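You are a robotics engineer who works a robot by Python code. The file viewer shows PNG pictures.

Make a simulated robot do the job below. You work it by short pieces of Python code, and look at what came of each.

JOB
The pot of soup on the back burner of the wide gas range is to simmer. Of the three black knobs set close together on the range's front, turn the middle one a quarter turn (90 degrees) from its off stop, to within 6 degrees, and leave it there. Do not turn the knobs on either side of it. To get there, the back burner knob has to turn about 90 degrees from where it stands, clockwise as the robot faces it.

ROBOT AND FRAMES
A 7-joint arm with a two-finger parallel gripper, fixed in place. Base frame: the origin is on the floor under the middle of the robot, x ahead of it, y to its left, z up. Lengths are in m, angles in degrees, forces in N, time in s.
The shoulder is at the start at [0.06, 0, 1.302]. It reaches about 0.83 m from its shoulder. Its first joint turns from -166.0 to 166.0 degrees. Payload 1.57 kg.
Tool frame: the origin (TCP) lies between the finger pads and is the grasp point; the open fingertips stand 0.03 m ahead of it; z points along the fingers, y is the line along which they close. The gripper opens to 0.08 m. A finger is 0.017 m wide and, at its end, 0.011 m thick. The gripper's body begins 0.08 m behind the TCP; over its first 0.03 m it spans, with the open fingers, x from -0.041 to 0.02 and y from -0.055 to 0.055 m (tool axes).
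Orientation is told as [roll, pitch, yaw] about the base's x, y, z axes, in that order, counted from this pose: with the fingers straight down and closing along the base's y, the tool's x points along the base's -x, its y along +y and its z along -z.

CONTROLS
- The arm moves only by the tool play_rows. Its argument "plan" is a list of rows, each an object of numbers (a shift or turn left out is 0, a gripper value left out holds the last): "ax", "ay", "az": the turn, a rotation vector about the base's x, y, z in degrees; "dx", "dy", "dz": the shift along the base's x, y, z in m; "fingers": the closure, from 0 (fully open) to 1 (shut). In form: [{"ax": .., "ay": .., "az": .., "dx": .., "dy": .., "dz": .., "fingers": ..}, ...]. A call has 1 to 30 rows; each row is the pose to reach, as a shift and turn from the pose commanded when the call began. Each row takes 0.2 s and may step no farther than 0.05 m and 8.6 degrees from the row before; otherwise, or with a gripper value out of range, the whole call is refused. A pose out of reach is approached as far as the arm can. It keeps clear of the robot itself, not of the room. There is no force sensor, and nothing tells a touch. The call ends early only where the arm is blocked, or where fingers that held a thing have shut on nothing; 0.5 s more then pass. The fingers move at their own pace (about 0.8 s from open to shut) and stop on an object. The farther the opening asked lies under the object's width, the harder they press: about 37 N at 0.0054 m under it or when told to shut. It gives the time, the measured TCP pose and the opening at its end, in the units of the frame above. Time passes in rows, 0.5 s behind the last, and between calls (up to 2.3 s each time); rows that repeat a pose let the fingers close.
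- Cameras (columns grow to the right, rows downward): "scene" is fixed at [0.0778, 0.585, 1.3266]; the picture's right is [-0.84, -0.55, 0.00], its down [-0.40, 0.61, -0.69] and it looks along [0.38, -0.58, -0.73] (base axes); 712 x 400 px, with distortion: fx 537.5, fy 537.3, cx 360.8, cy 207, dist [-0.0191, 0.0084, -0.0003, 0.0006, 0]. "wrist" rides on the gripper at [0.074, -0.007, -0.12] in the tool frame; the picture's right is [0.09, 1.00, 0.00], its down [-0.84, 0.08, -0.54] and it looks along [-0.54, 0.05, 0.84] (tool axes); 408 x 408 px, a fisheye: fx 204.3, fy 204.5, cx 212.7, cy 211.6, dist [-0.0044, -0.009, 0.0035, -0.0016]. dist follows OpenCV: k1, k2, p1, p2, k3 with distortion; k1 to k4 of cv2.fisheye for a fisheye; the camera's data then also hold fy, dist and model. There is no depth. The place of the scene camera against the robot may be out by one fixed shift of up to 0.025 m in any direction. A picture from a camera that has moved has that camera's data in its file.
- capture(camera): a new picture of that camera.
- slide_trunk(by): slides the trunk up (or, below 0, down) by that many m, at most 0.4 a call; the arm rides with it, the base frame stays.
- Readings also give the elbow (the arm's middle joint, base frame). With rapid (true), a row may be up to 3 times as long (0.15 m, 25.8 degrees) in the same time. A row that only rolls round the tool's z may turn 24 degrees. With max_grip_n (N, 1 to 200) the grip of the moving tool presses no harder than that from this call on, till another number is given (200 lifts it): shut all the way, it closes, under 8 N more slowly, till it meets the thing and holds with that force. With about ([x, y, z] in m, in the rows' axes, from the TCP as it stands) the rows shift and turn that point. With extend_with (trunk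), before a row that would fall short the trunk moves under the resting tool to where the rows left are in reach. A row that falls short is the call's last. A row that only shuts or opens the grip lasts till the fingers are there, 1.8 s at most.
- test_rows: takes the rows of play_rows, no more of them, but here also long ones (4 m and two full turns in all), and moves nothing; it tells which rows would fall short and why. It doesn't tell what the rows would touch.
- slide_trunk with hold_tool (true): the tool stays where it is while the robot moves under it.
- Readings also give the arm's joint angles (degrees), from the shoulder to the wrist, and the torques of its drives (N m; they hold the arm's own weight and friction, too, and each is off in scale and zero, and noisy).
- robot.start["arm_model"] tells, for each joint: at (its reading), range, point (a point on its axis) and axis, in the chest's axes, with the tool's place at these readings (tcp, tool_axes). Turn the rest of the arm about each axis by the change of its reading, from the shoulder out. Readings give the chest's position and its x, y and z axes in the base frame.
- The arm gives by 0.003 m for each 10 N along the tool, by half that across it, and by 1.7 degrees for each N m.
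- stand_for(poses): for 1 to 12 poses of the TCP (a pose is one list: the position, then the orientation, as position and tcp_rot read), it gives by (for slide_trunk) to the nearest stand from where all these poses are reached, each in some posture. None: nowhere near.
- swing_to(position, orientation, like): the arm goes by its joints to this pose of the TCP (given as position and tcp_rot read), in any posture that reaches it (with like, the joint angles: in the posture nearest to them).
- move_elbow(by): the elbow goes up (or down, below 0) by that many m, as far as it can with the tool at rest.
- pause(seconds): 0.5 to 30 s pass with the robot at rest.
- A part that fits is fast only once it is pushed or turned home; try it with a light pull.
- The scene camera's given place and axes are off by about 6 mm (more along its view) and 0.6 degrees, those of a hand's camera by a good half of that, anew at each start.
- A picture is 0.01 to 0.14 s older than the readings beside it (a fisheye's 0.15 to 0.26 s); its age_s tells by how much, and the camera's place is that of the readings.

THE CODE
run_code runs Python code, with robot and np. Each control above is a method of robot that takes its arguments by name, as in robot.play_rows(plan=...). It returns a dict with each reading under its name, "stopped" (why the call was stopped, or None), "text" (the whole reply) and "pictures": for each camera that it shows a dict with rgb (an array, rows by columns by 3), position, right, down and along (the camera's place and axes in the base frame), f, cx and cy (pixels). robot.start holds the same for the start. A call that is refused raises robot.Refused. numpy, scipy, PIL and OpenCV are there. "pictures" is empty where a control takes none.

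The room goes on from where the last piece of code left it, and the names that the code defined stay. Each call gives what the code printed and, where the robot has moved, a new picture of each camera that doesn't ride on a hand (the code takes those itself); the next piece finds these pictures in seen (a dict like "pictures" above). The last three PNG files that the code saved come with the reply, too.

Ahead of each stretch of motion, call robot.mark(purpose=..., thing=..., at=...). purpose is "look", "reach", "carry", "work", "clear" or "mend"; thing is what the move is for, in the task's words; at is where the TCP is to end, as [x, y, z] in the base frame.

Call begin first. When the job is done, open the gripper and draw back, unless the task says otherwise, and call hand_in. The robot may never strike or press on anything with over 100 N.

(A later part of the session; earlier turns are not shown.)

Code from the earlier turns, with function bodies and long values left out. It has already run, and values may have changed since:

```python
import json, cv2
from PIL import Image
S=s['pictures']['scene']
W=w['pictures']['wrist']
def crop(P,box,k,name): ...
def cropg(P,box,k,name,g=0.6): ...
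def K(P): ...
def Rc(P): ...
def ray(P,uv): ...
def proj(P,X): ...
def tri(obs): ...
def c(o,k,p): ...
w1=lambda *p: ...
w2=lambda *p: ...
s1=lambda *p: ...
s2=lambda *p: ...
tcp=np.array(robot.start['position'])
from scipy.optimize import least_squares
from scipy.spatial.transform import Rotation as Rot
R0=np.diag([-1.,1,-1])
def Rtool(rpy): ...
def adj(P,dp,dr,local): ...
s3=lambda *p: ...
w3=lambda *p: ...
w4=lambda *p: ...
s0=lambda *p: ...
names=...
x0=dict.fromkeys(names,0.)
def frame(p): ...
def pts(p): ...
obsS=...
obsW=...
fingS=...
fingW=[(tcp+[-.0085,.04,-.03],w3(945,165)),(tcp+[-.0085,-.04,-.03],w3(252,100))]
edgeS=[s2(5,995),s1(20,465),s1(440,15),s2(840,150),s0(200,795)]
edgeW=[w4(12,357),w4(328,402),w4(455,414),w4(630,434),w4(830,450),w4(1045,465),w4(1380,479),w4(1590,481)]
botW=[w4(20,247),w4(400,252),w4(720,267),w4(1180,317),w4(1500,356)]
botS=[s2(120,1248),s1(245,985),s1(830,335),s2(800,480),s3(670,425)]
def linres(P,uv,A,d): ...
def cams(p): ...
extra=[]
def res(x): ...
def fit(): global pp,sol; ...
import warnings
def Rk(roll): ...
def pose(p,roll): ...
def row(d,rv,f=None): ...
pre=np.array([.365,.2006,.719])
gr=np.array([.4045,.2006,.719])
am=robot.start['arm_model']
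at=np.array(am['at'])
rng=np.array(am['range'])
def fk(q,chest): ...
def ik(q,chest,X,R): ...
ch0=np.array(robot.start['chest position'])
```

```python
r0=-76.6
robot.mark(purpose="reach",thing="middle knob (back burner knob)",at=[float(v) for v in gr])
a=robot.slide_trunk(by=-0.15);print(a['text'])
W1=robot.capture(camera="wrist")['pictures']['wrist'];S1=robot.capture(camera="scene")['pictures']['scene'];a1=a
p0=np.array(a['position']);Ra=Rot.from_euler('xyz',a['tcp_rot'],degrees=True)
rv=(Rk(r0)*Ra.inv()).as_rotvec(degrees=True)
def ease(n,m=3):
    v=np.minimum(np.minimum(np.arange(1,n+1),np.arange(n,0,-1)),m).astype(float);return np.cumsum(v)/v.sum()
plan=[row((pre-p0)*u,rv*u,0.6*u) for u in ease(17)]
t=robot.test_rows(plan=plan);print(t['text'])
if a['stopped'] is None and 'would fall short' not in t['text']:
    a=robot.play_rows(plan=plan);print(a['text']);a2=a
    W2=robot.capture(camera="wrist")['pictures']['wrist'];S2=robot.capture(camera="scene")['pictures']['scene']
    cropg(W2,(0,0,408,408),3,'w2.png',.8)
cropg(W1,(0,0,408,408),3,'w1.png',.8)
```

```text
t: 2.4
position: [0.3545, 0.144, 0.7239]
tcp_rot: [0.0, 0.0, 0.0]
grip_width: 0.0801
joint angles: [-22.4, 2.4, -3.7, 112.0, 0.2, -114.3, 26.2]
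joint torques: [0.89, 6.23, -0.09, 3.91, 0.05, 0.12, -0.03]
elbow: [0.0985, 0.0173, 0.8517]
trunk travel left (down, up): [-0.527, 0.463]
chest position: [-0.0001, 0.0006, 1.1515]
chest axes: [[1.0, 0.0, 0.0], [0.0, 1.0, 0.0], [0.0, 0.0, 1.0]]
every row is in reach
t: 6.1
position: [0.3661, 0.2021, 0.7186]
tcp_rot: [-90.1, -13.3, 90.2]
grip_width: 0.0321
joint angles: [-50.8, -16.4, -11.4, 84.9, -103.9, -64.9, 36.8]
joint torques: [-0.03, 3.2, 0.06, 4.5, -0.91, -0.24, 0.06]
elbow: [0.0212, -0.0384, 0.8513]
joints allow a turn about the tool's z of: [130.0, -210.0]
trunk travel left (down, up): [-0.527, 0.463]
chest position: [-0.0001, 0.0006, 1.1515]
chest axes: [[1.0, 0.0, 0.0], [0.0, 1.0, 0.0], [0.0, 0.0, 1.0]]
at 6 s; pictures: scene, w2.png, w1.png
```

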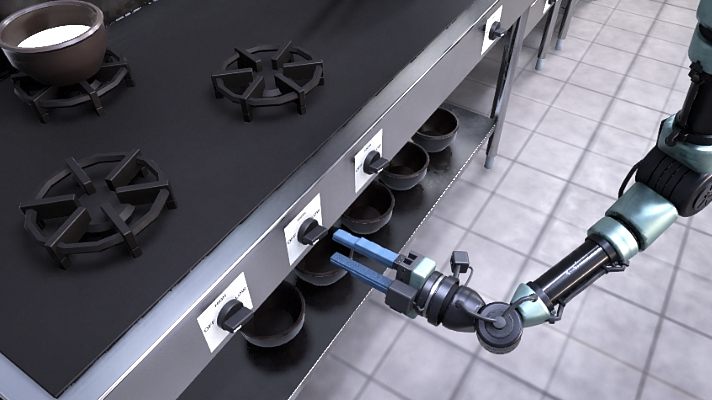

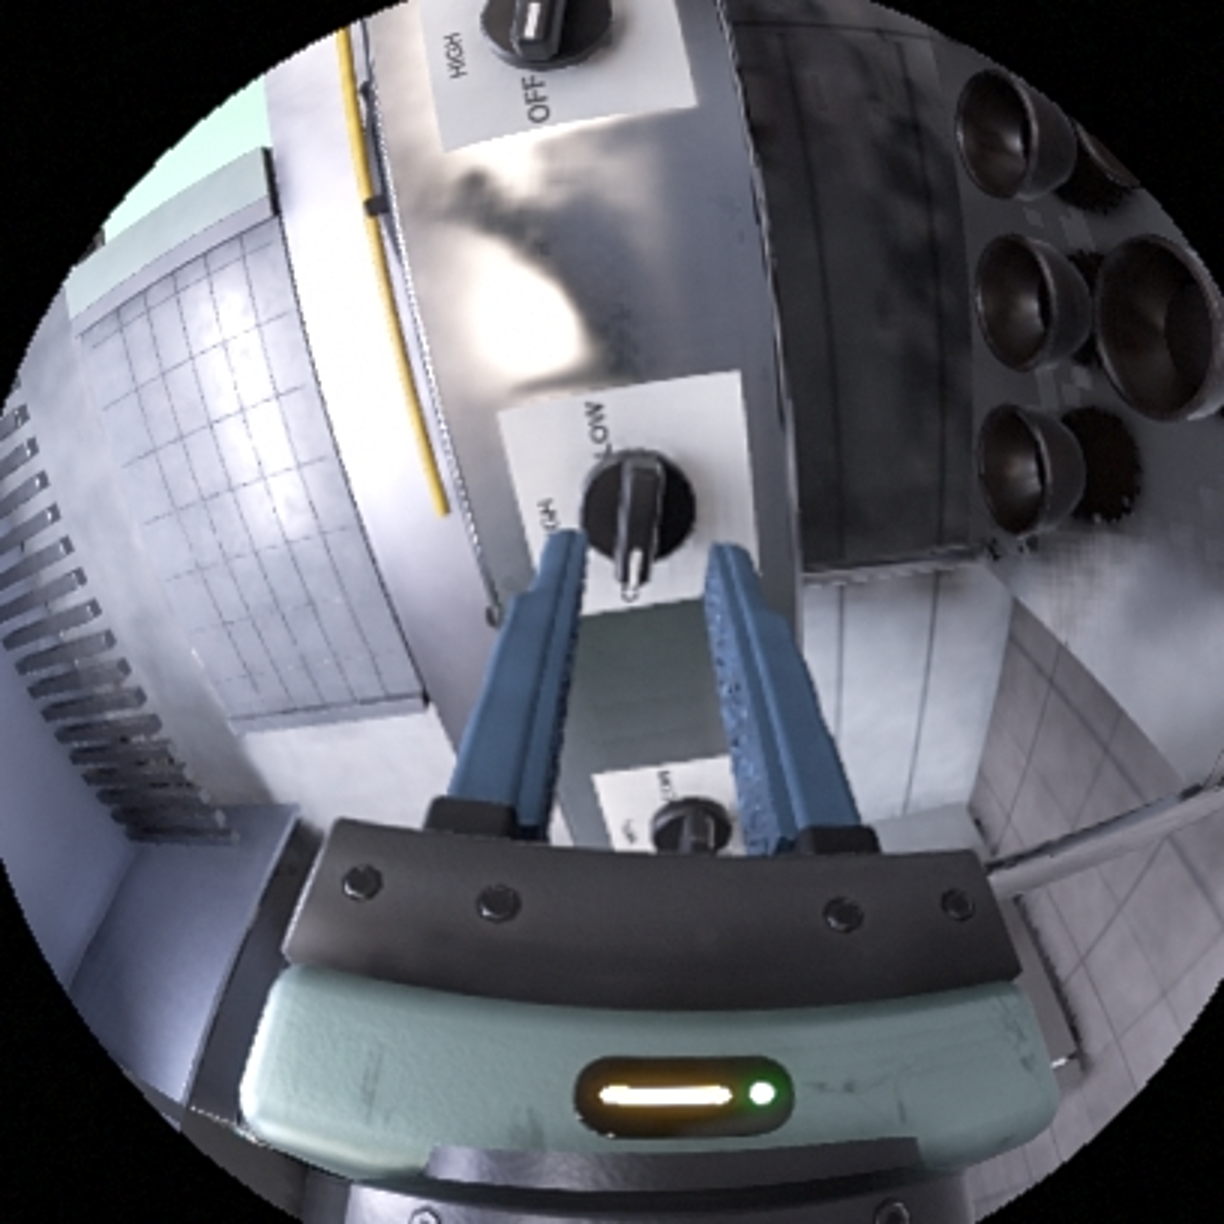

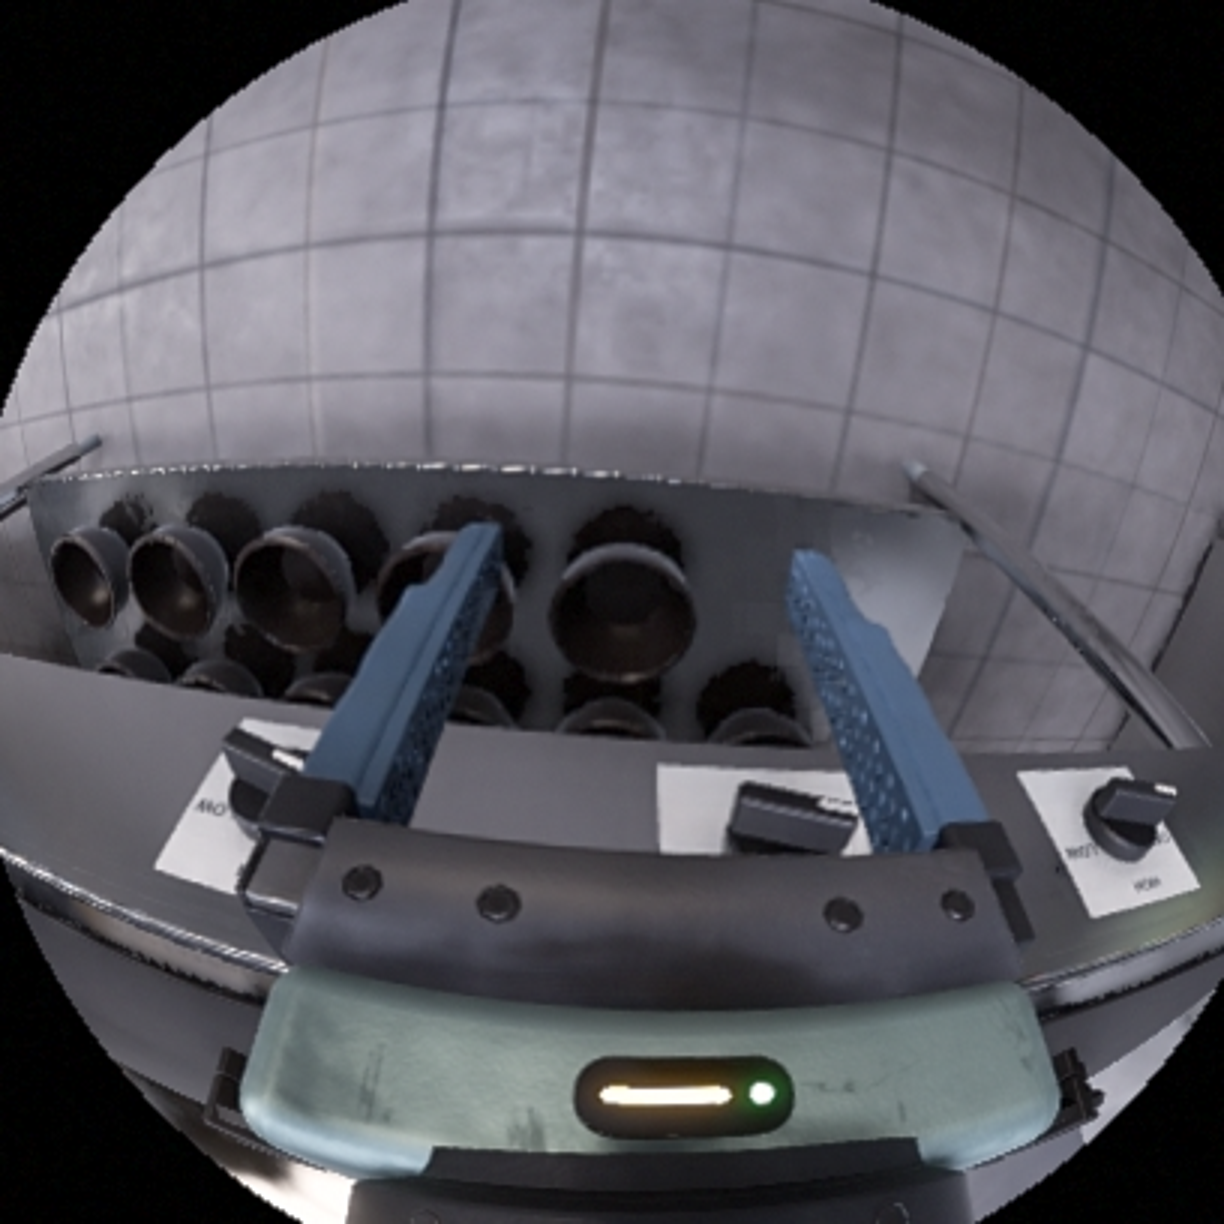

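```python
fs,fw=cams(pp);Q=pts(pp)
def over(P,box,k,name,X=None,g=.6):
    a=(255*(P['rgb']/255.)**g).astype(np.uint8)
    im=np.array(Image.fromarray(a).crop(box).resize(((box[2]-box[0])*k,(box[3]-box[1])*k),Image.BICUBIC))
    if X is not None:
        for u in proj(P,np.array(X)):
            v=(u+.5-box[:2])*k
            if np.all(np.abs(v)<5000): cv2.circle(im,(int(v[0]),int(v[1])),3,(255,0,0),-1)
    Image.fromarray(im).save(name)
over(fw(W2),(155,110,265,220),10,'w2.png',[v for k,v in Q.items() if k[0]=='M'])
over(fw(W2),(130,0,250,60),10,'w1.png',[v for k,v in Q.items() if k[0]=='R'])
p2=np.array(a2['position']);R2=Rtool(a2['tcp_rot'])
over(fs(S2),(280,195,380,285),11,'s1.png',[p2+R2@[sx*.0085,yy,.03] for sx in(1,-1) for yy in(-.027,-.016,.016,.027)])
```

```text
at 6 s; pictures: w2.png, w1.png, s1.png
```

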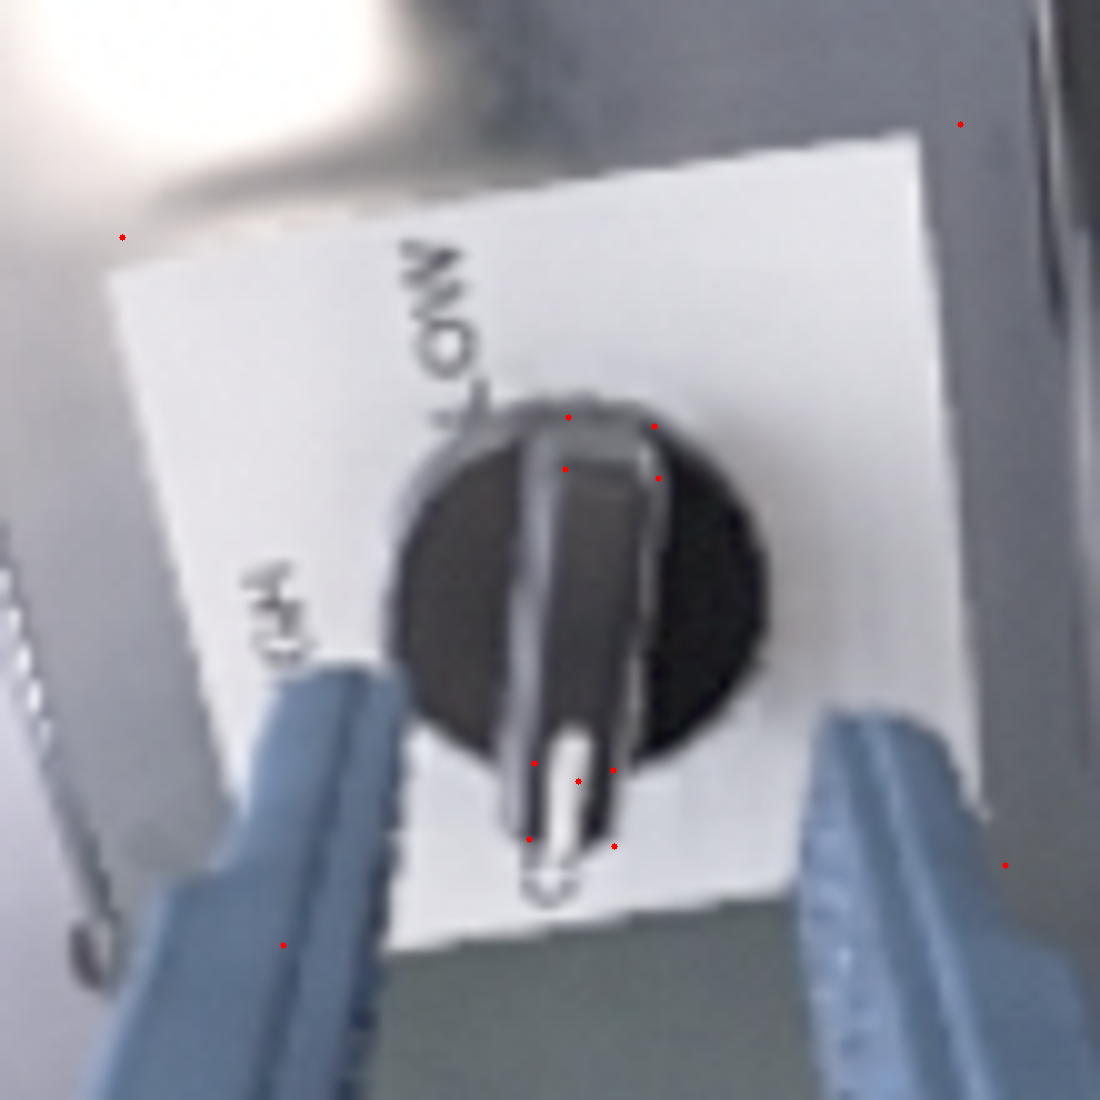

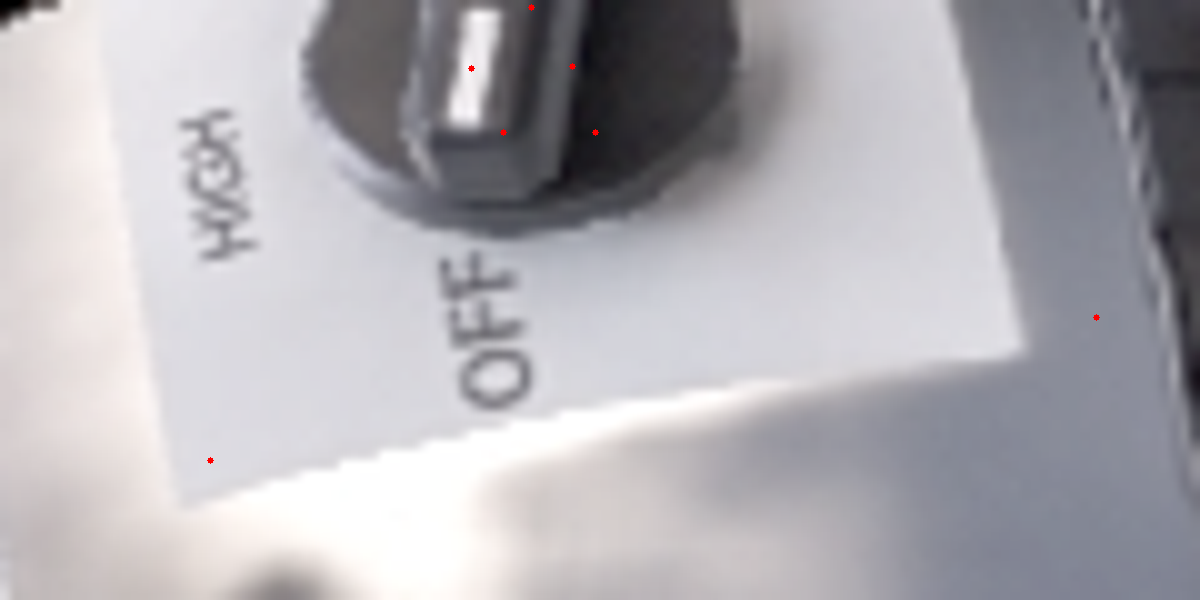

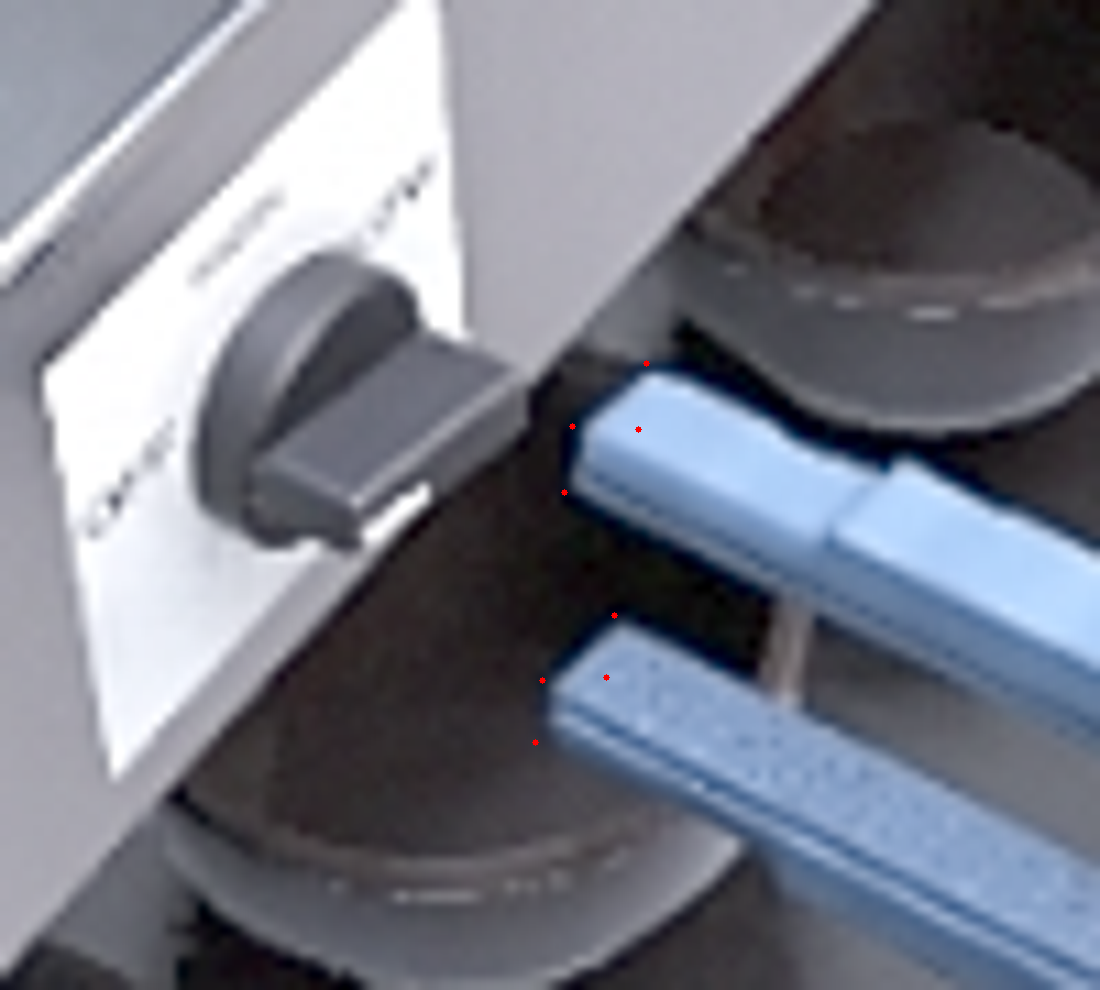

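```python
v2=lambda *p:c((155,110),10,p); v3=lambda *p:c((130,0),10,p); f3=lambda *p:c((0,0),3,p); s4=lambda *p:c((280,195),11,p)
obsW2={'MTR':v2(106,272),'MBR':v2(918,131),'RTL':v3(180,508),'RBL':v3(1028,352),'LTR':f3(591,774),'Mmark':v2(567,797),'Rmark':v3(474,68),
 'MbTR':v2(553,460),'MbBR':v2(655,468),'MbTL':v2(522,850),'MbBL':v2(612,856)}
obsW1={'MBR':f3(657,764),'LBR':f3(1017,771),'LBL':f3(1129,767),'LTL':f3(1200,886),'LTR':f3(1091,918),'RTR':f3(154,868),'RBR':f3(244,717),'Lmark':f3(1164,790),'Mmark':f3(836,804)}
fingS2=[(p2+R2@[sx*.0085,yy,.03],u) for sx,yy,u in((1,-.027,s4(652,367)),(-1,-.027,s4(580,430)),(-1,-.016,s4(570,490)),(1,.016,s4(620,622)),(-1,.016,s4(550,686)))]
fingW2=[(p2+R2@[.0085,-.016,.03],v2(408,670)),(p2+R2@[.0085,.016,.03],v2(825,708))]
for n in('d0x','d0y','d0z','d1x','d1y','d1z','d2x','d2y','d2z'):
    if n not in names: names.append(n);x0[n]=0.
def shf(P,d):
    P=dict(P);P['position']=P['position']+d;return P
def ex(p,fs,fw,Q):
    r=[];d1=np.array([p['d1'+k] for k in'xyz']);d2=np.array([p['d2'+k] for k in'xyz']);d0=np.array([p['d0'+k] for k in'xyz'])
    A=shf(fw(W1),d1);B=shf(fw(W2),d2);O,R=frame(p)
    for k,u in obsW1.items(): r+=list((proj(A,Q[k])[0]-u)/.6)
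    for k,u in obsW2.items(): r+=list((proj(B,Q[k])[0]-u)/.5)
    for X,u in fingS2: r+=list((proj(fs(S),X+d2)[0]-u)/.6)
    for X,u in fingW2: r+=list((proj(B,X+d2)[0]-u)/1.)
    for u in(v2(400,952),v2(780,895)): r.append(linres(B,u,Q['MTL'],R[:,2])/.4)
    for u in(v2(230,790),): r.append(linres(B,u,Q['MTL'],R[:,1])/.4)
    for u in(v2(982,780),): r.append(linres(B,u,Q['MBL'],R[:,1])/.4)
    return r+list((d1-d0)/.001)+list((d2-d0)/.001)+list(d0/.001)
extra[:]=[ex];fit()
fs,fw=cams(pp);Q=pts(pp);d2=np.array([pp['d2'+k] for k in'xyz'])
O,R=frame(pp)
ring=[O+R@[-pp['h0'],.0187*np.cos(t),.0187*np.sin(t)] for t in np.linspace(0,2*np.pi,24)]
over(shf(fw(W2),d2),(155,110,265,220),10,'w2.png',[v for k,v in Q.items() if k[0]=='M']+ring)
over(fs(S2),(280,195,380,285),11,'s1.png',[v for k,v in Q.items() if k[0]=='M']+ring)
print('bar centre rel. to present TCP',O+R@[-.02,0,0]-(p2+d2))
```

```text
sx 26.39 +- 4.88; sy 8.88 +- 4.3; sz -5.88 +- 5.12; sa -0.43 +- 0.29; sb 0.87 +- 0.35; sc 0.93 +- 0.21; wx -0.57 +- 0.77; wy 1.58 +- 1.17; wz -0.72 +- 1.57; wa 0.51 +- 0.31; wb -0.3 +- 0.16; wc 0.56 +- 0.15; X 448.13 +- 1.05; Y 199.43 +- 0.86; Z 720.4 +- 1.2; yaw -0.62 +- 0.19; tilt 0.43 +- 0.4; pw 42.12 +- 0.41; ph 41.79 +- 0.41; dL 168.09 +- 1.39; dR -177.25 +- 1.48; H 27.96 +- 0.46; bl 19.07 +- 0.35; bt 4.18 +- 0.41; ang 13.98 +- 0.98; h0 11.29 +- 0.61; mk 12.25 +- 0.44; ze 63.84 +- 1.11; zb -58.0 +- 1.79; d0x -0.32 +- 0.82; d0y -0.36 +- 0.83; d0z 0.31 +- 0.94; d1x -0.36 +- 0.93; d1y 0.25 +- 0.56; d1z 1.81 +- 1.26; d2x -0.61 +- 0.88; d2y -2.01 +- 0.94; d2z -0.34 +- 1.19; 
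[ 0.  -0.6  0.5  0.9  0.   0.2  0.1 -1.4 -0.4  0.8 -0.2  0.2  0.  -0.3
 -1.4 -0.2 -1.  -0.7 -1.2 -0.2  1.4  1.3  1.1 -0.7 -1.1  0.2 -0.3  1.7
  0.5 -0.2  0.7 -1.4  1.7  1.   0.9  0.6 -1.8  0.3 -0.5 -0.8  1.1  0.8
  0.  -1.7  0.8 -0.7  0.5  0.4  1.1 -0.7  0.6  2.6 -0.4  1.7 -0.9  0.9
  1.5  1.4  0.2 -0.7 -0.1 -0.4 -1.6 -0.8  0.1  0.3 -1.4  0.3 -0.8 -0.2
 -0.8  0.3  0.5  0.5 -1.7 -1.5  0.9  0.4 -0.4 -1.1  0.5  0.4  1.5 -0.1
  0.  -0.6  0.  -0.2  0.1  0.1  0.  -0.2  0.1 -0.1  1.   0.1 -0.  -0.5
 -1.3  0.6  0.  -0.2  0.  -0.7  0.1 -1.4 -0.3  0.9 -0.2  0.7 -0.7 -0.9
 -0.2  0.4  0.8 -0.1 -0.1  1.   1.8  0.1 -2.   2.1  1.   0.1 -0.3  4.7
 -1.  -0.3 -4.3 -1.1 -0.6  1.9 -2.7 -1.3  4.5 -3.2  4.6 -1.8  0.4 -2.9
  0.6  0.2 -0.6  0.1 -0.6  0.4  0.5  0.2 -1.   0.1 -0.8  0.5  1.7 -2.1
  0.9 -2.4 -0.4  1.3  0.1 -0.   0.6  1.5 -0.3 -1.7 -0.6 -0.3 -0.4  0.3
  1.8  0.6 -0.4 -0.9  1.7  1.9 -0.2  0.5 -0.2  1.7 -1.   1.9  0.1]
bar centre rel. to present TCP [ 0.06264842 -0.00044894  0.00228914]
at 6 s; pictures: w2.png, s1.png
```

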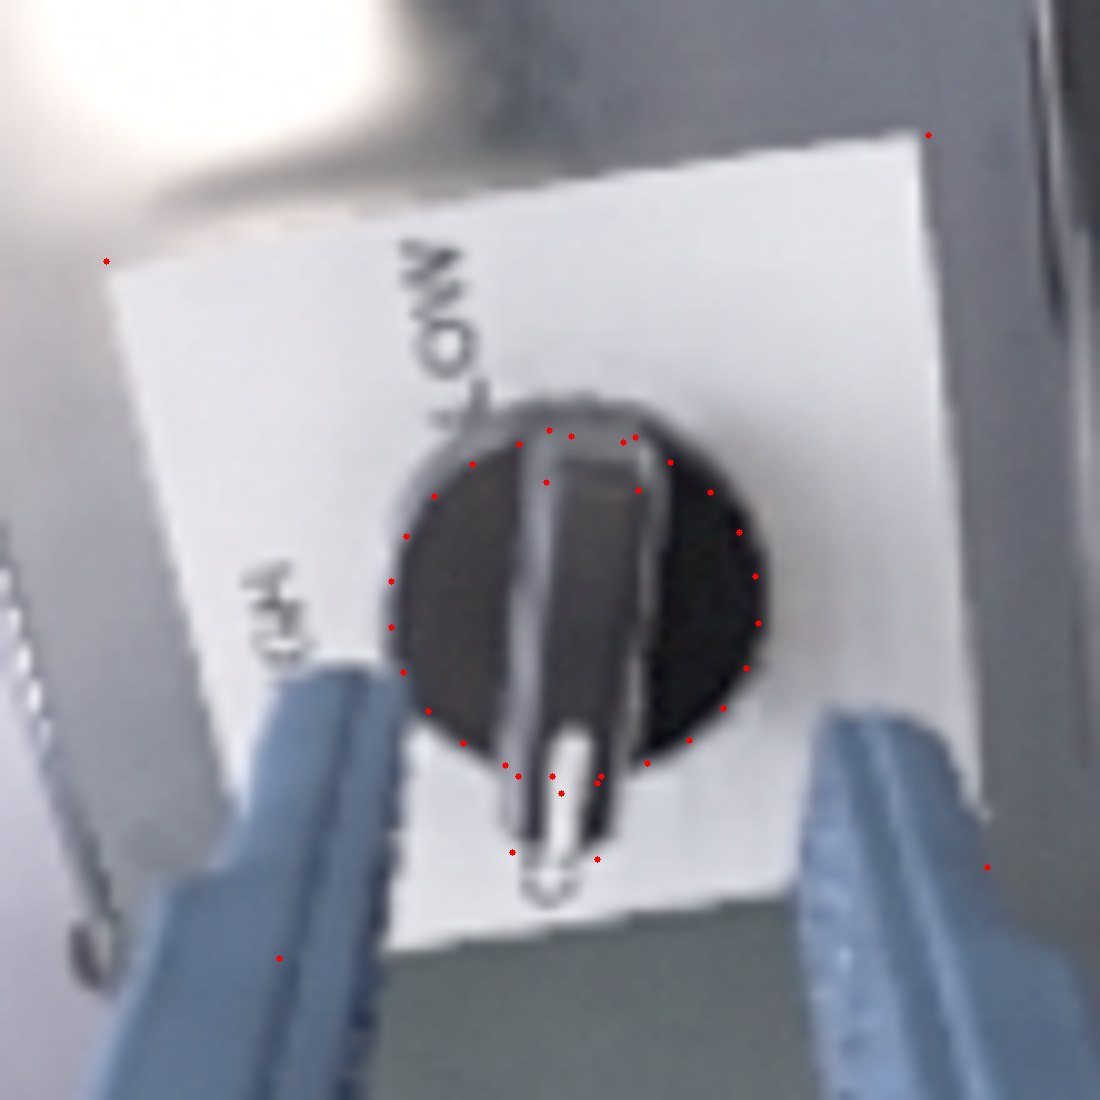

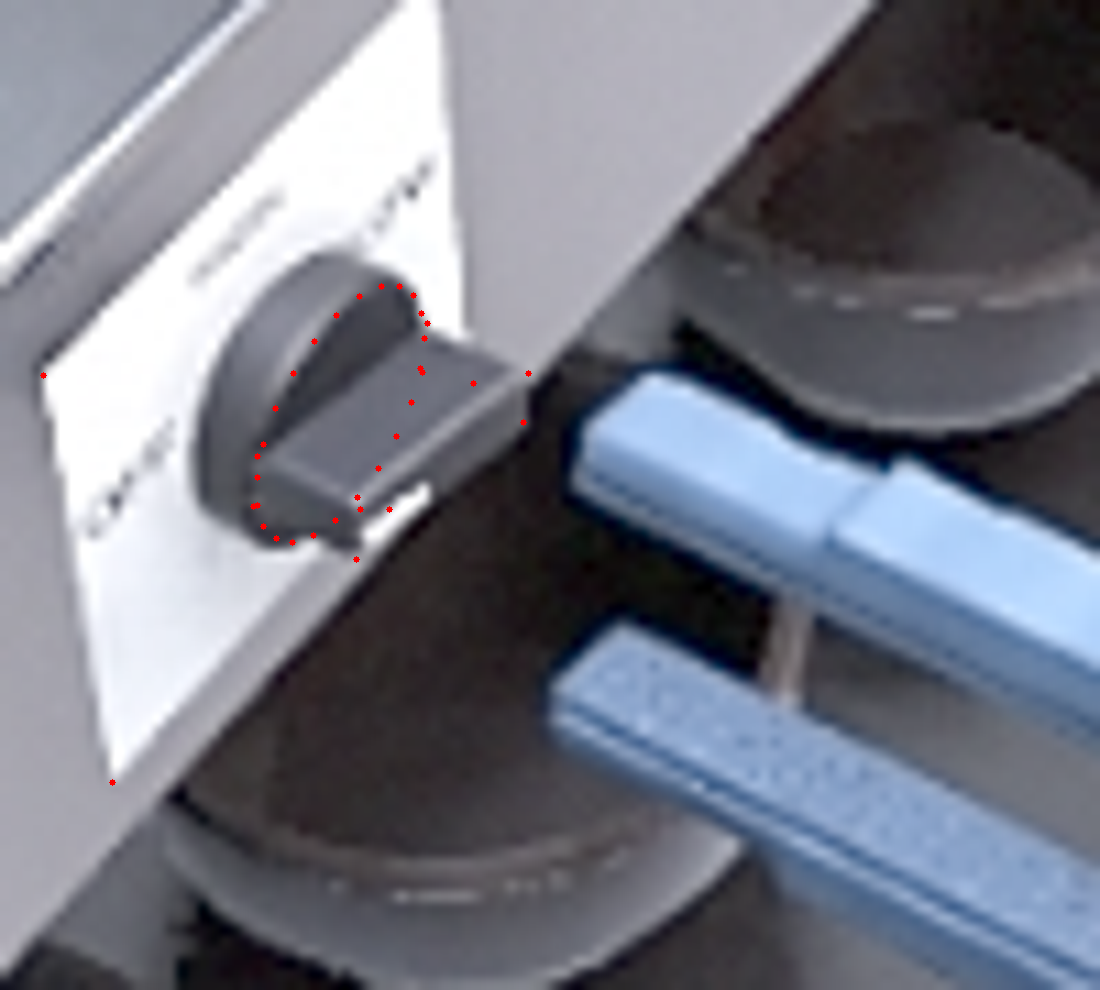

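```python
d=np.array([.038,-.001,.0018])
robot.mark(purpose="reach",thing="middle knob (back burner knob)",at=[float(v) for v in p2+d])
a=robot.play_rows(plan=[row(d*u,np.array([.4,0,0])*u,.6+.13*u) for u in ease(5,2)]);print(a['text']);a3=a
W3=robot.capture(camera="wrist")['pictures']['wrist'];S3=robot.capture(camera="scene")['pictures']['scene']
over(fw(W3),(150,120,280,250),9,'w2.png',[v for k,v in Q.items() if k[0]=='M']+ring)
over(fs(S3),(270,190,370,280),11,'s1.png')
```

```text
t: 7.3
position: [0.4029, 0.198, 0.7217]
tcp_rot: [-89.8, -13.7, 90.1]
grip_width: 0.021
joint angles: [-49.3, -13.7, -7.0, 83.7, -104.3, -58.6, 37.1]
joint torques: [0.77, 3.95, 0.27, 4.36, -0.77, -0.32, -0.05]
elbow: [0.0321, -0.0323, 0.8528]
joints allow a turn about the tool's z of: [130.0, -210.0]
trunk travel left (down, up): [-0.527, 0.463]
chest position: [-0.0001, 0.0006, 1.1515]
chest axes: [[1.0, 0.0, 0.0], [0.0, 1.0, 0.0], [0.0, 0.0, 1.0]]
at 7 s; pictures: scene, w2.png, s1.png
```

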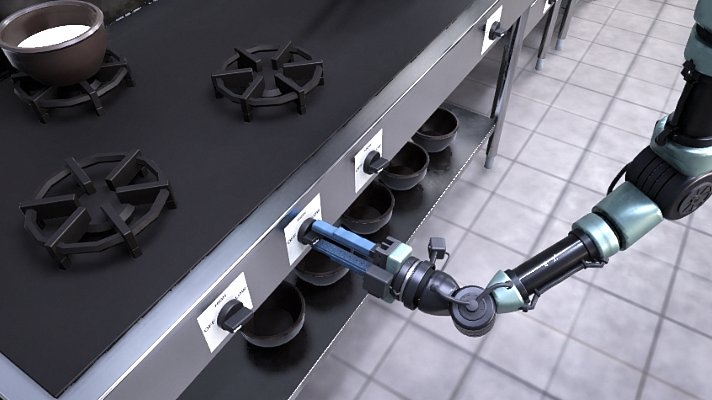

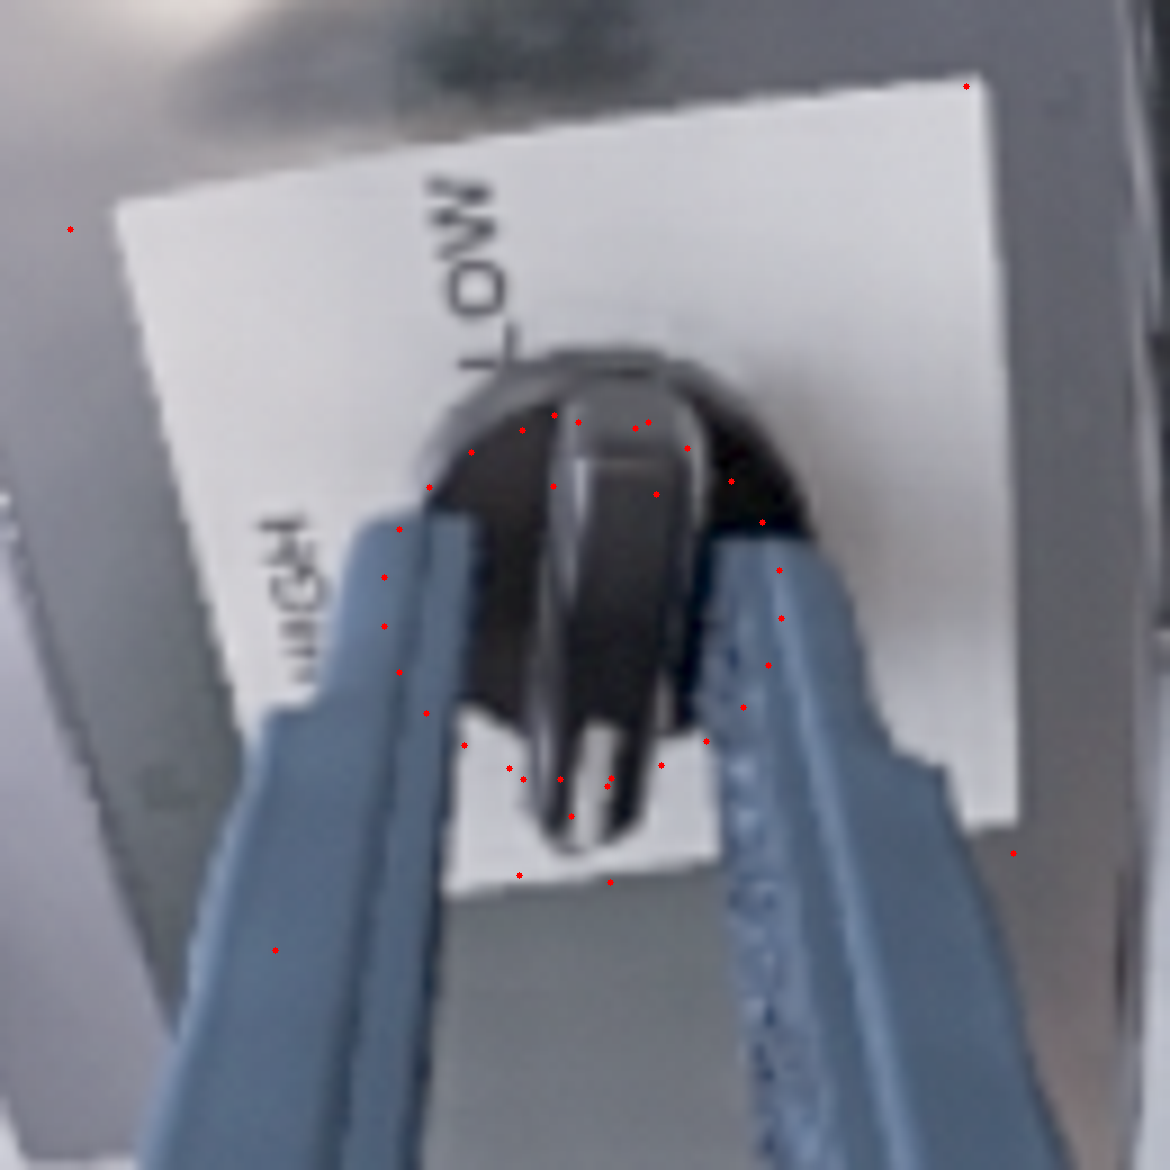

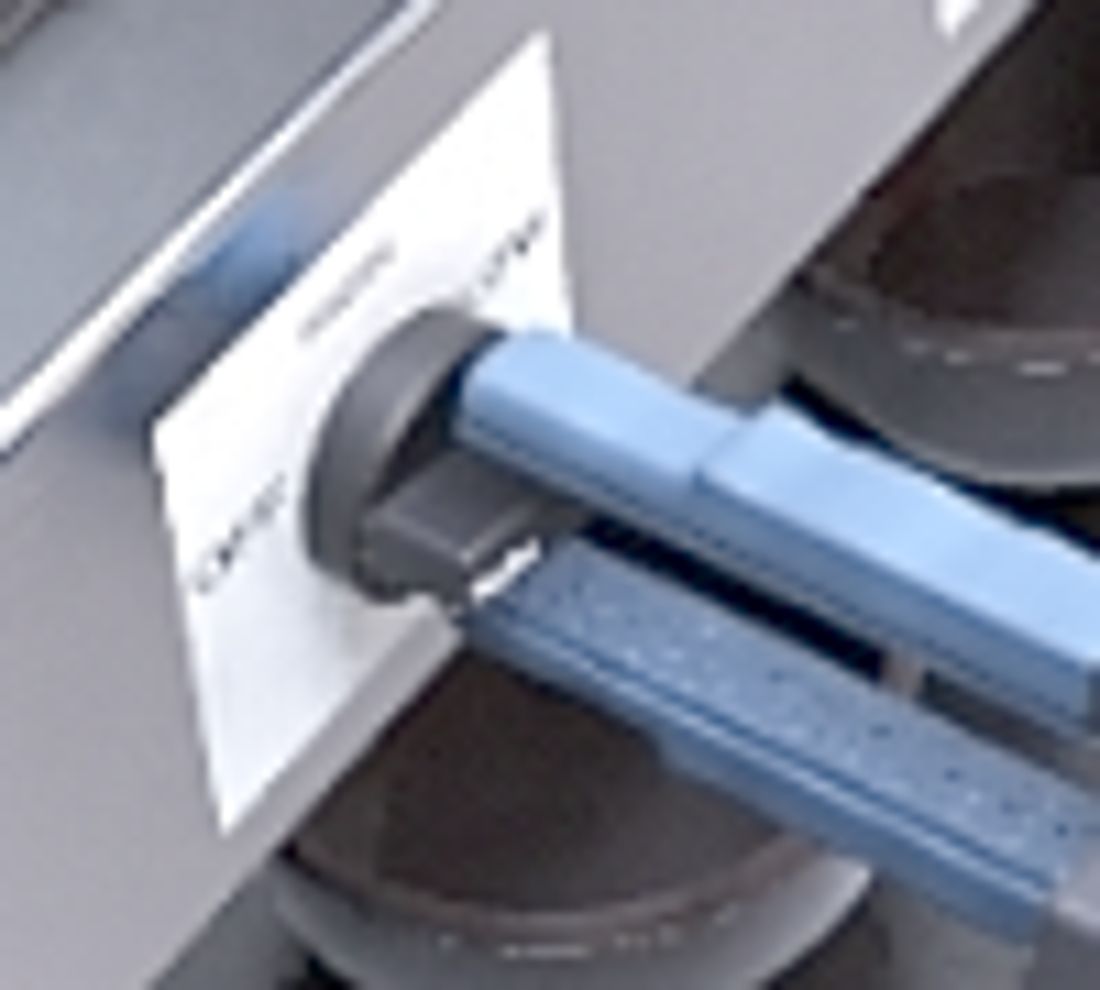

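```python
p3=np.array(a3['position']);R3=Rtool(a3['tcp_rot'])
v4=lambda *p:c((150,120),9,p); s5=lambda *p:c((270,190),11,p)
obsW3={'MTR':v4(112,205),'MBR':v4(984,73),'MBL':v4(1018,824),'Mmark':v4(594,790)}
ringW3=[v4(470,707),v4(515,730),v4(680,735),v4(800,515),v4(770,455),v4(720,410),v4(450,480),v4(520,412)]
ringW2=[v2(420,725),v2(480,770),v2(660,770),v2(735,705),v2(770,600),v2(745,505),v2(400,600),v2(430,510),v2(500,450)]
for k in('MbTR','MbBR','MbTL','MbBL'): obsW2.pop(k,None)
for n in('d3x','d3y','d3z','fwid','rr','fz')+tuple('r%d%s'%(i,k) for i in(1,2,3) for k in'xyz'):
    if n not in names: names.append(n);x0[n]=0.
x0.update(fwid=.008,rr=.019,fz=.03)
fS2=((1,-.027,s4(652,367)),(-1,-.027,s4(580,430)),(-1,-.016,s4(570,490)),(1,.016,s4(620,622)),(-1,.016,s4(550,686)))
fS3=((1,-.0215,s5(530,318)),(-1,-.0215,s5(462,375)),(-1,-.0105,s5(452,438)))
def ex(p,fs,fw,Q):
    r=[];D=[np.array([p['d%d%s'%(i,k)] for k in'xyz']) for i in range(4)];RR=[None]+[np.array([p['r%d%s'%(i,k)] for k in'xyz']) for i in(1,2,3)]
    def cam(P,i,pt):
        P=dict(fw(P));M=Rot.from_rotvec(RR[i]).as_matrix()
        P['position']=pt+M@(P['position']-pt)+D[i]
        for k in('right','down','along'):P[k]=M@P[k]
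        return P
    A=cam(W1,1,p0);B=cam(W2,2,p2);C=cam(W3,3,p3);O,R=frame(p)
    for k,u in obsW1.items(): r+=list((proj(A,Q[k])[0]-u)/.6)
    for k,u in obsW2.items(): r+=list((proj(B,Q[k])[0]-u)/.5)
    for k,u in obsW3.items(): r+=list((proj(C,Q[k])[0]-u)/.4)
    for P,us in((B,ringW2),(C,ringW3)):
        for u in us:
            o,dd=ray(P,u);o=R.T@(o-O);dd=R.T@dd;X=o+dd*(-p['h0']-o[0])/dd[0];r.append((np.hypot(X[1],X[2])-p['rr'])/.0006)
    for sx,yy,u in fS2: r+=list((proj(fs(S),p2+D[2]+R2@[sx*p['fwid'],yy,p['fz']])[0]-u)/.6)
    for sx,yy,u in fS3: r+=list((proj(fs(S),p3+D[3]+R3@[sx*p['fwid'],yy,p['fz']])[0]-u)/.6)
    for yy,u in((-.016,v2(408,670)),(.016,v2(825,708))): r+=list((proj(fw(W2),p2+R2@[p['fwid'],yy,p['fz']])[0]-u)/.6)
    for yy,u in((-.0105,v4(477,517)),(.0105,v4(717,538))): r+=list((proj(fw(W3),p3+R3@[p['fwid'],yy,p['fz']])[0]-u)/.5)
    for u in(v2(400,952),v2(780,895)): r.append(linres(B,u,Q['MTL'],R[:,2])/.4)
    r.append(linres(C,v4(450,897),Q['MTL'],R[:,2])/.4);r.append(linres(C,v4(240,720),Q['MTL'],R[:,1])/.4)
    r.append(linres(B,v2(230,790),Q['MTL'],R[:,1])/.4);r.append(linres(B,v2(982,780),Q['MBL'],R[:,1])/.4)
    for i in(1,2,3): r+=list((D[i]-D[0])/.001)+list(RR[i]/np.radians(.15))
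    return r+list(D[0]/.001)+[(p['fwid']-.0082)/.0005,(p['fz']-.03)/.0005]
extra[:]=[ex];fit()
fs,fw=cams(pp);Q=pts(pp);O,R=frame(pp);d3=np.array([pp['d3'+k] for k in'xyz'])
print('bar centre rel. to TCP',O+R@[-.02,0,0]-(p3+d3),'skirt gap',O[0]-pp['h0']-(p3+d3)[0]-.03)
```

```text
sx 20.07 +- 4.2; sy 9.26 +- 3.89; sz -9.89 +- 4.34; sa 0.03 +- 0.24; sb 0.44 +- 0.3; sc 0.82 +- 0.23; wx -2.6 +- 0.59; wy 0.57 +- 0.83; wz -1.21 +- 1.32; wa 0.04 +- 0.23; wb -0.0 +- 0.17; wc 0.04 +- 0.18; X 449.44 +- 1.0; Y 199.26 +- 0.7; Z 720.76 +- 1.16; yaw -0.06 +- 0.23; tilt 0.26 +- 0.35; pw 41.84 +- 0.34; ph 41.56 +- 0.34; dL 168.56 +- 1.26; dR -178.45 +- 1.32; H 28.48 +- 0.44; bl 18.82 +- 0.39; bt 3.97 +- 0.44; ang 13.7 +- 1.02; h0 11.4 +- 0.51; mk 12.35 +- 0.37; ze 63.42 +- 1.04; zb -57.91 +- 1.74; d0x 0.04 +- 0.76; d0y 0.07 +- 0.73; d0z 0.53 +- 1.0; d1x 0.68 +- 0.78; d1y 0.48 +- 0.64; d1z 1.43 +- 1.13; d2x 0.43 +- 0.86; d2y -2.7 +- 0.81; d2z -1.48 +- 1.24; d3x -1.66 +- 1.07; d3y 0.9 +- 0.73; d3z 1.5 +- 1.18; fwid 8.48 +- 0.32; rr 19.25 +- 0.27; fz 30.42 +- 0.6; r1x -1.18 +- 2.24; r1y -1.19 +- 2.89; r1z -0.72 +- 2.15; r2x 15.46 +- 4.43; r2y 2.05 +- 3.54; r2z -9.66 +- 7.05; r3x 0.32 +- 2.47; r3y 0.14 +- 2.56; r3z 0.61 +- 2.67; 
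[-0.7 -0.4  0.5  0.3  0.1 -0.2 -0.5 -1.2 -0.3  0.3 -0.1  0.2 -0.6 -0.3
 -1.1 -0.2 -0.7 -0.4 -0.8 -0.6  2.   1.3  1.2 -0.5 -0.9  0.   0.4  1.3
  0.5 -0.3  0.3 -1.3  2.3  0.7  1.1  0.5 -2.1  0.1 -0.  -0.7  1.5  0.9
 -0.  -1.6  0.  -0.6  0.9  0.6  1.  -0.7  0.1  2.5 -0.3  1.4 -0.8  0.7
  0.7  1.  -0.1 -1.2  0.4 -0.8 -1.2 -0.8 -0.3  0.2 -0.9  0.8 -0.3  0.2
 -0.8  0.2  0.5  0.4 -0.2 -1.3  2.6 -0.4 -0.5 -1.3  0.4  0.2  1.4  0.
  0.1 -0.5  0.1 -0.1  0.1  0.2  0.  -0.1  0.1 -0.1  0.9 -0.   0.1 -0.4
 -1.3  0.6  0.   0.2  0.2 -0.3  0.3 -1.6 -0.   0.1 -0.   0.2 -0.8 -0.6
 -0.6  0.   0.7 -0.  -0.1  0.9  1.6  0.7  0.3  0.5  2.8 -0.1  0.4  1.5
 -0.7  1.  -1.6 -1.   0.8  0.2 -1.2 -1.5 -1.   0.8 -0.1  1.4  0.8  0.7
 -1.3  1.1  0.8  0.2  0.1  1.3  3.  -2.5 -1.3  0.2 -0.2 -1.  -1.2  0.
  0.7  1.2 -2.4 -0.9 -0.1 -0.2 -0.3 -0.3  0.1  0.8  0.1 -0.4 -0.1 -0.3
  1.4 -0.4  0.2 -0.1  0.9  0.6  3.9  1.7 -0.8  0.9 -0.4 -0.2 -1.9 -0.5
 -1.   0.5  0.5 -0.2  1.6 -0.8  0.6  0.4  0.9 -0.4 -0.5 -0.3  0.4 -2.8
 -2.   5.9  0.8 -3.7 -1.7  0.8  1.   0.1  0.1  0.2  0.   0.1  0.5  0.6
  0.8  1.3  0.6 -0.7  0.1  0.9  1.6 -0.9  0.2 -0.4  0.1 -0.   0.1  0.1]
bar centre rel. to TCP [ 0.02820224  0.0003805  -0.00234775] skirt gap 0.006804721385327367
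at 7 s; pictures: none, as the robot has not moved
```

```python
W3b=robot.capture(camera="wrist")['pictures']['wrist'];S3b=robot.capture(camera="scene")['pictures']['scene']
print(W3['position'],W3b['position'])
over(fw(W3b),(150,120,280,250),9,'w2.png',[p3+R3@[.019*np.cos(t),.019*np.sin(t),.035] for t in np.linspace(0,2*np.pi,25)]+[p3+R3@[.0085,y,.03] for y in(-.0105,.0105)])
over(fs(S3b),(270,190,370,280),11,'s1.png',[p3+d3+R3@[.019*np.cos(t),.019*np.sin(t),.035] for t in np.linspace(0,2*np.pi,25)]+[p3+d3+R3@[sx*.0085,y,.03] for sx,y,_ in fS3])
```

```text
[0.2831 0.125  0.7102] [0.2831 0.125  0.7102]
at 7 s; pictures: w2.png, s1.png
```

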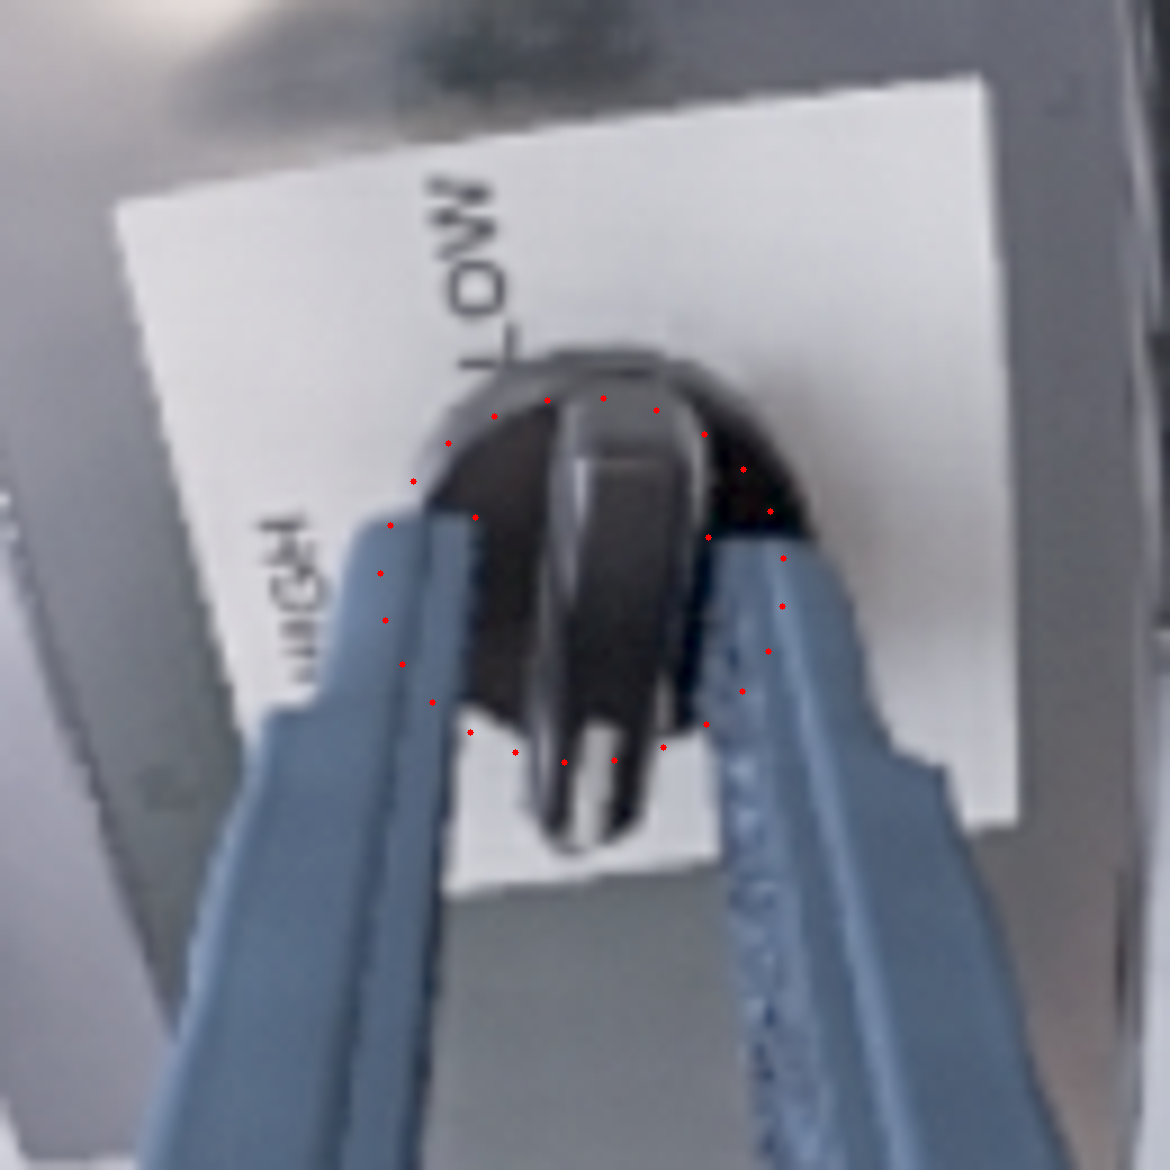

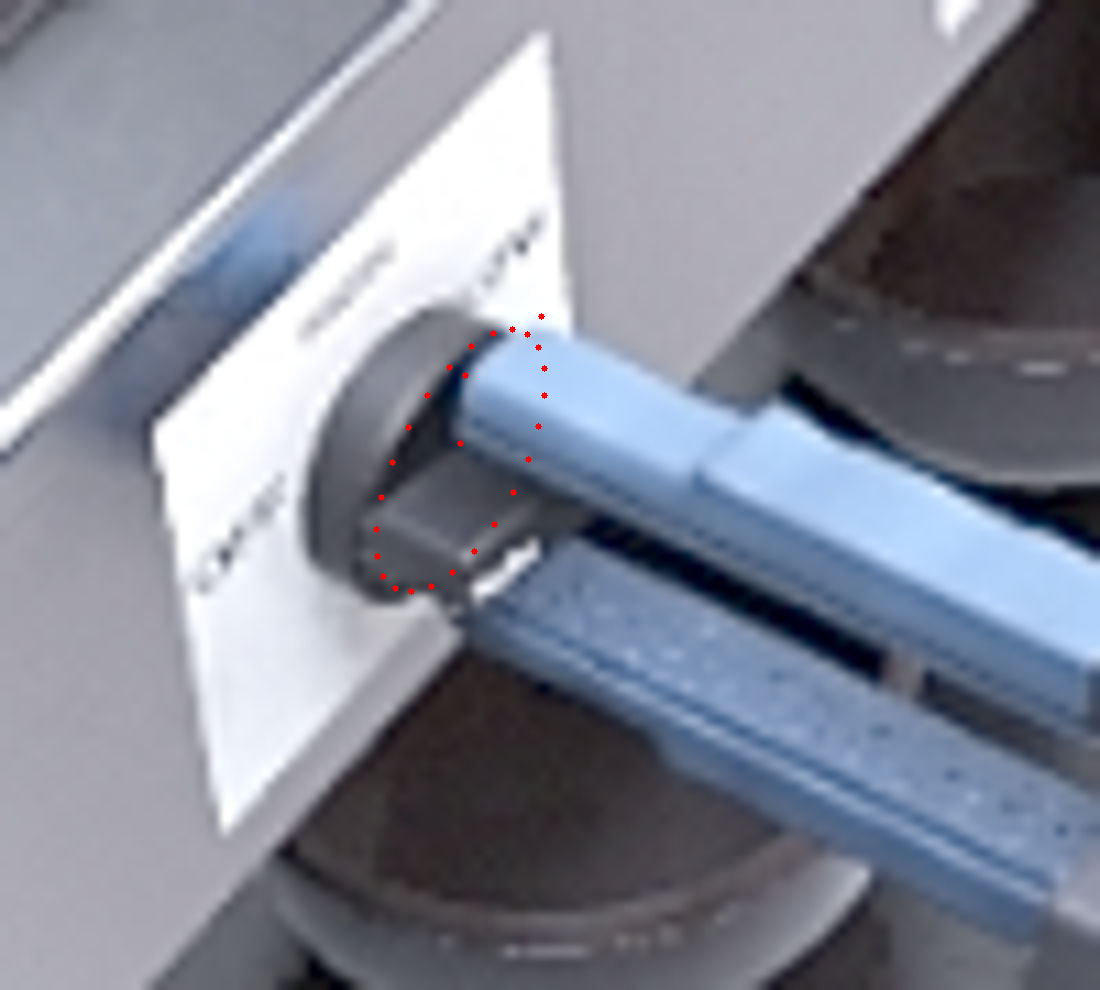

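```python
d=np.array([.0032,0,-.0022])
robot.mark(purpose="reach",thing="middle knob (back burner knob)",at=[float(v) for v in p3+d])
a=robot.play_rows(plan=[row(d,[0,0,0],.73),row(d,[0,0,0],1)]);print(a['text']);a4=a
W4=robot.capture(camera="wrist")['pictures']['wrist'];S4=robot.capture(camera="scene")['pictures']['scene']
over(fw(W4),(150,120,280,250),9,'w2.png')
over(fs(S4),(270,190,370,280),11,'s1.png')
```

```text
t: 8.0
position: [0.4061, 0.1984, 0.7186]
tcp_rot: [-90.0, -14.3, 90.1]
grip_width: 0.012
joint angles: [-49.3, -13.1, -6.7, 82.6, -104.7, -58.5, 38.4]
joint torques: [0.48, 3.82, 0.94, 4.55, -0.89, -0.24, -0.39]
elbow: [0.0301, -0.0275, 0.8497]
joints allow a turn about the tool's z of: [130.0, -210.0]
trunk travel left (down, up): [-0.527, 0.463]
chest position: [-0.0002, 0.0006, 1.1515]
chest axes: [[1.0, 0.0, 0.0001], [0.0, 1.0, 0.0], [-0.0001, 0.0, 1.0]]
at 8 s; pictures: scene, w2.png, s1.png
```

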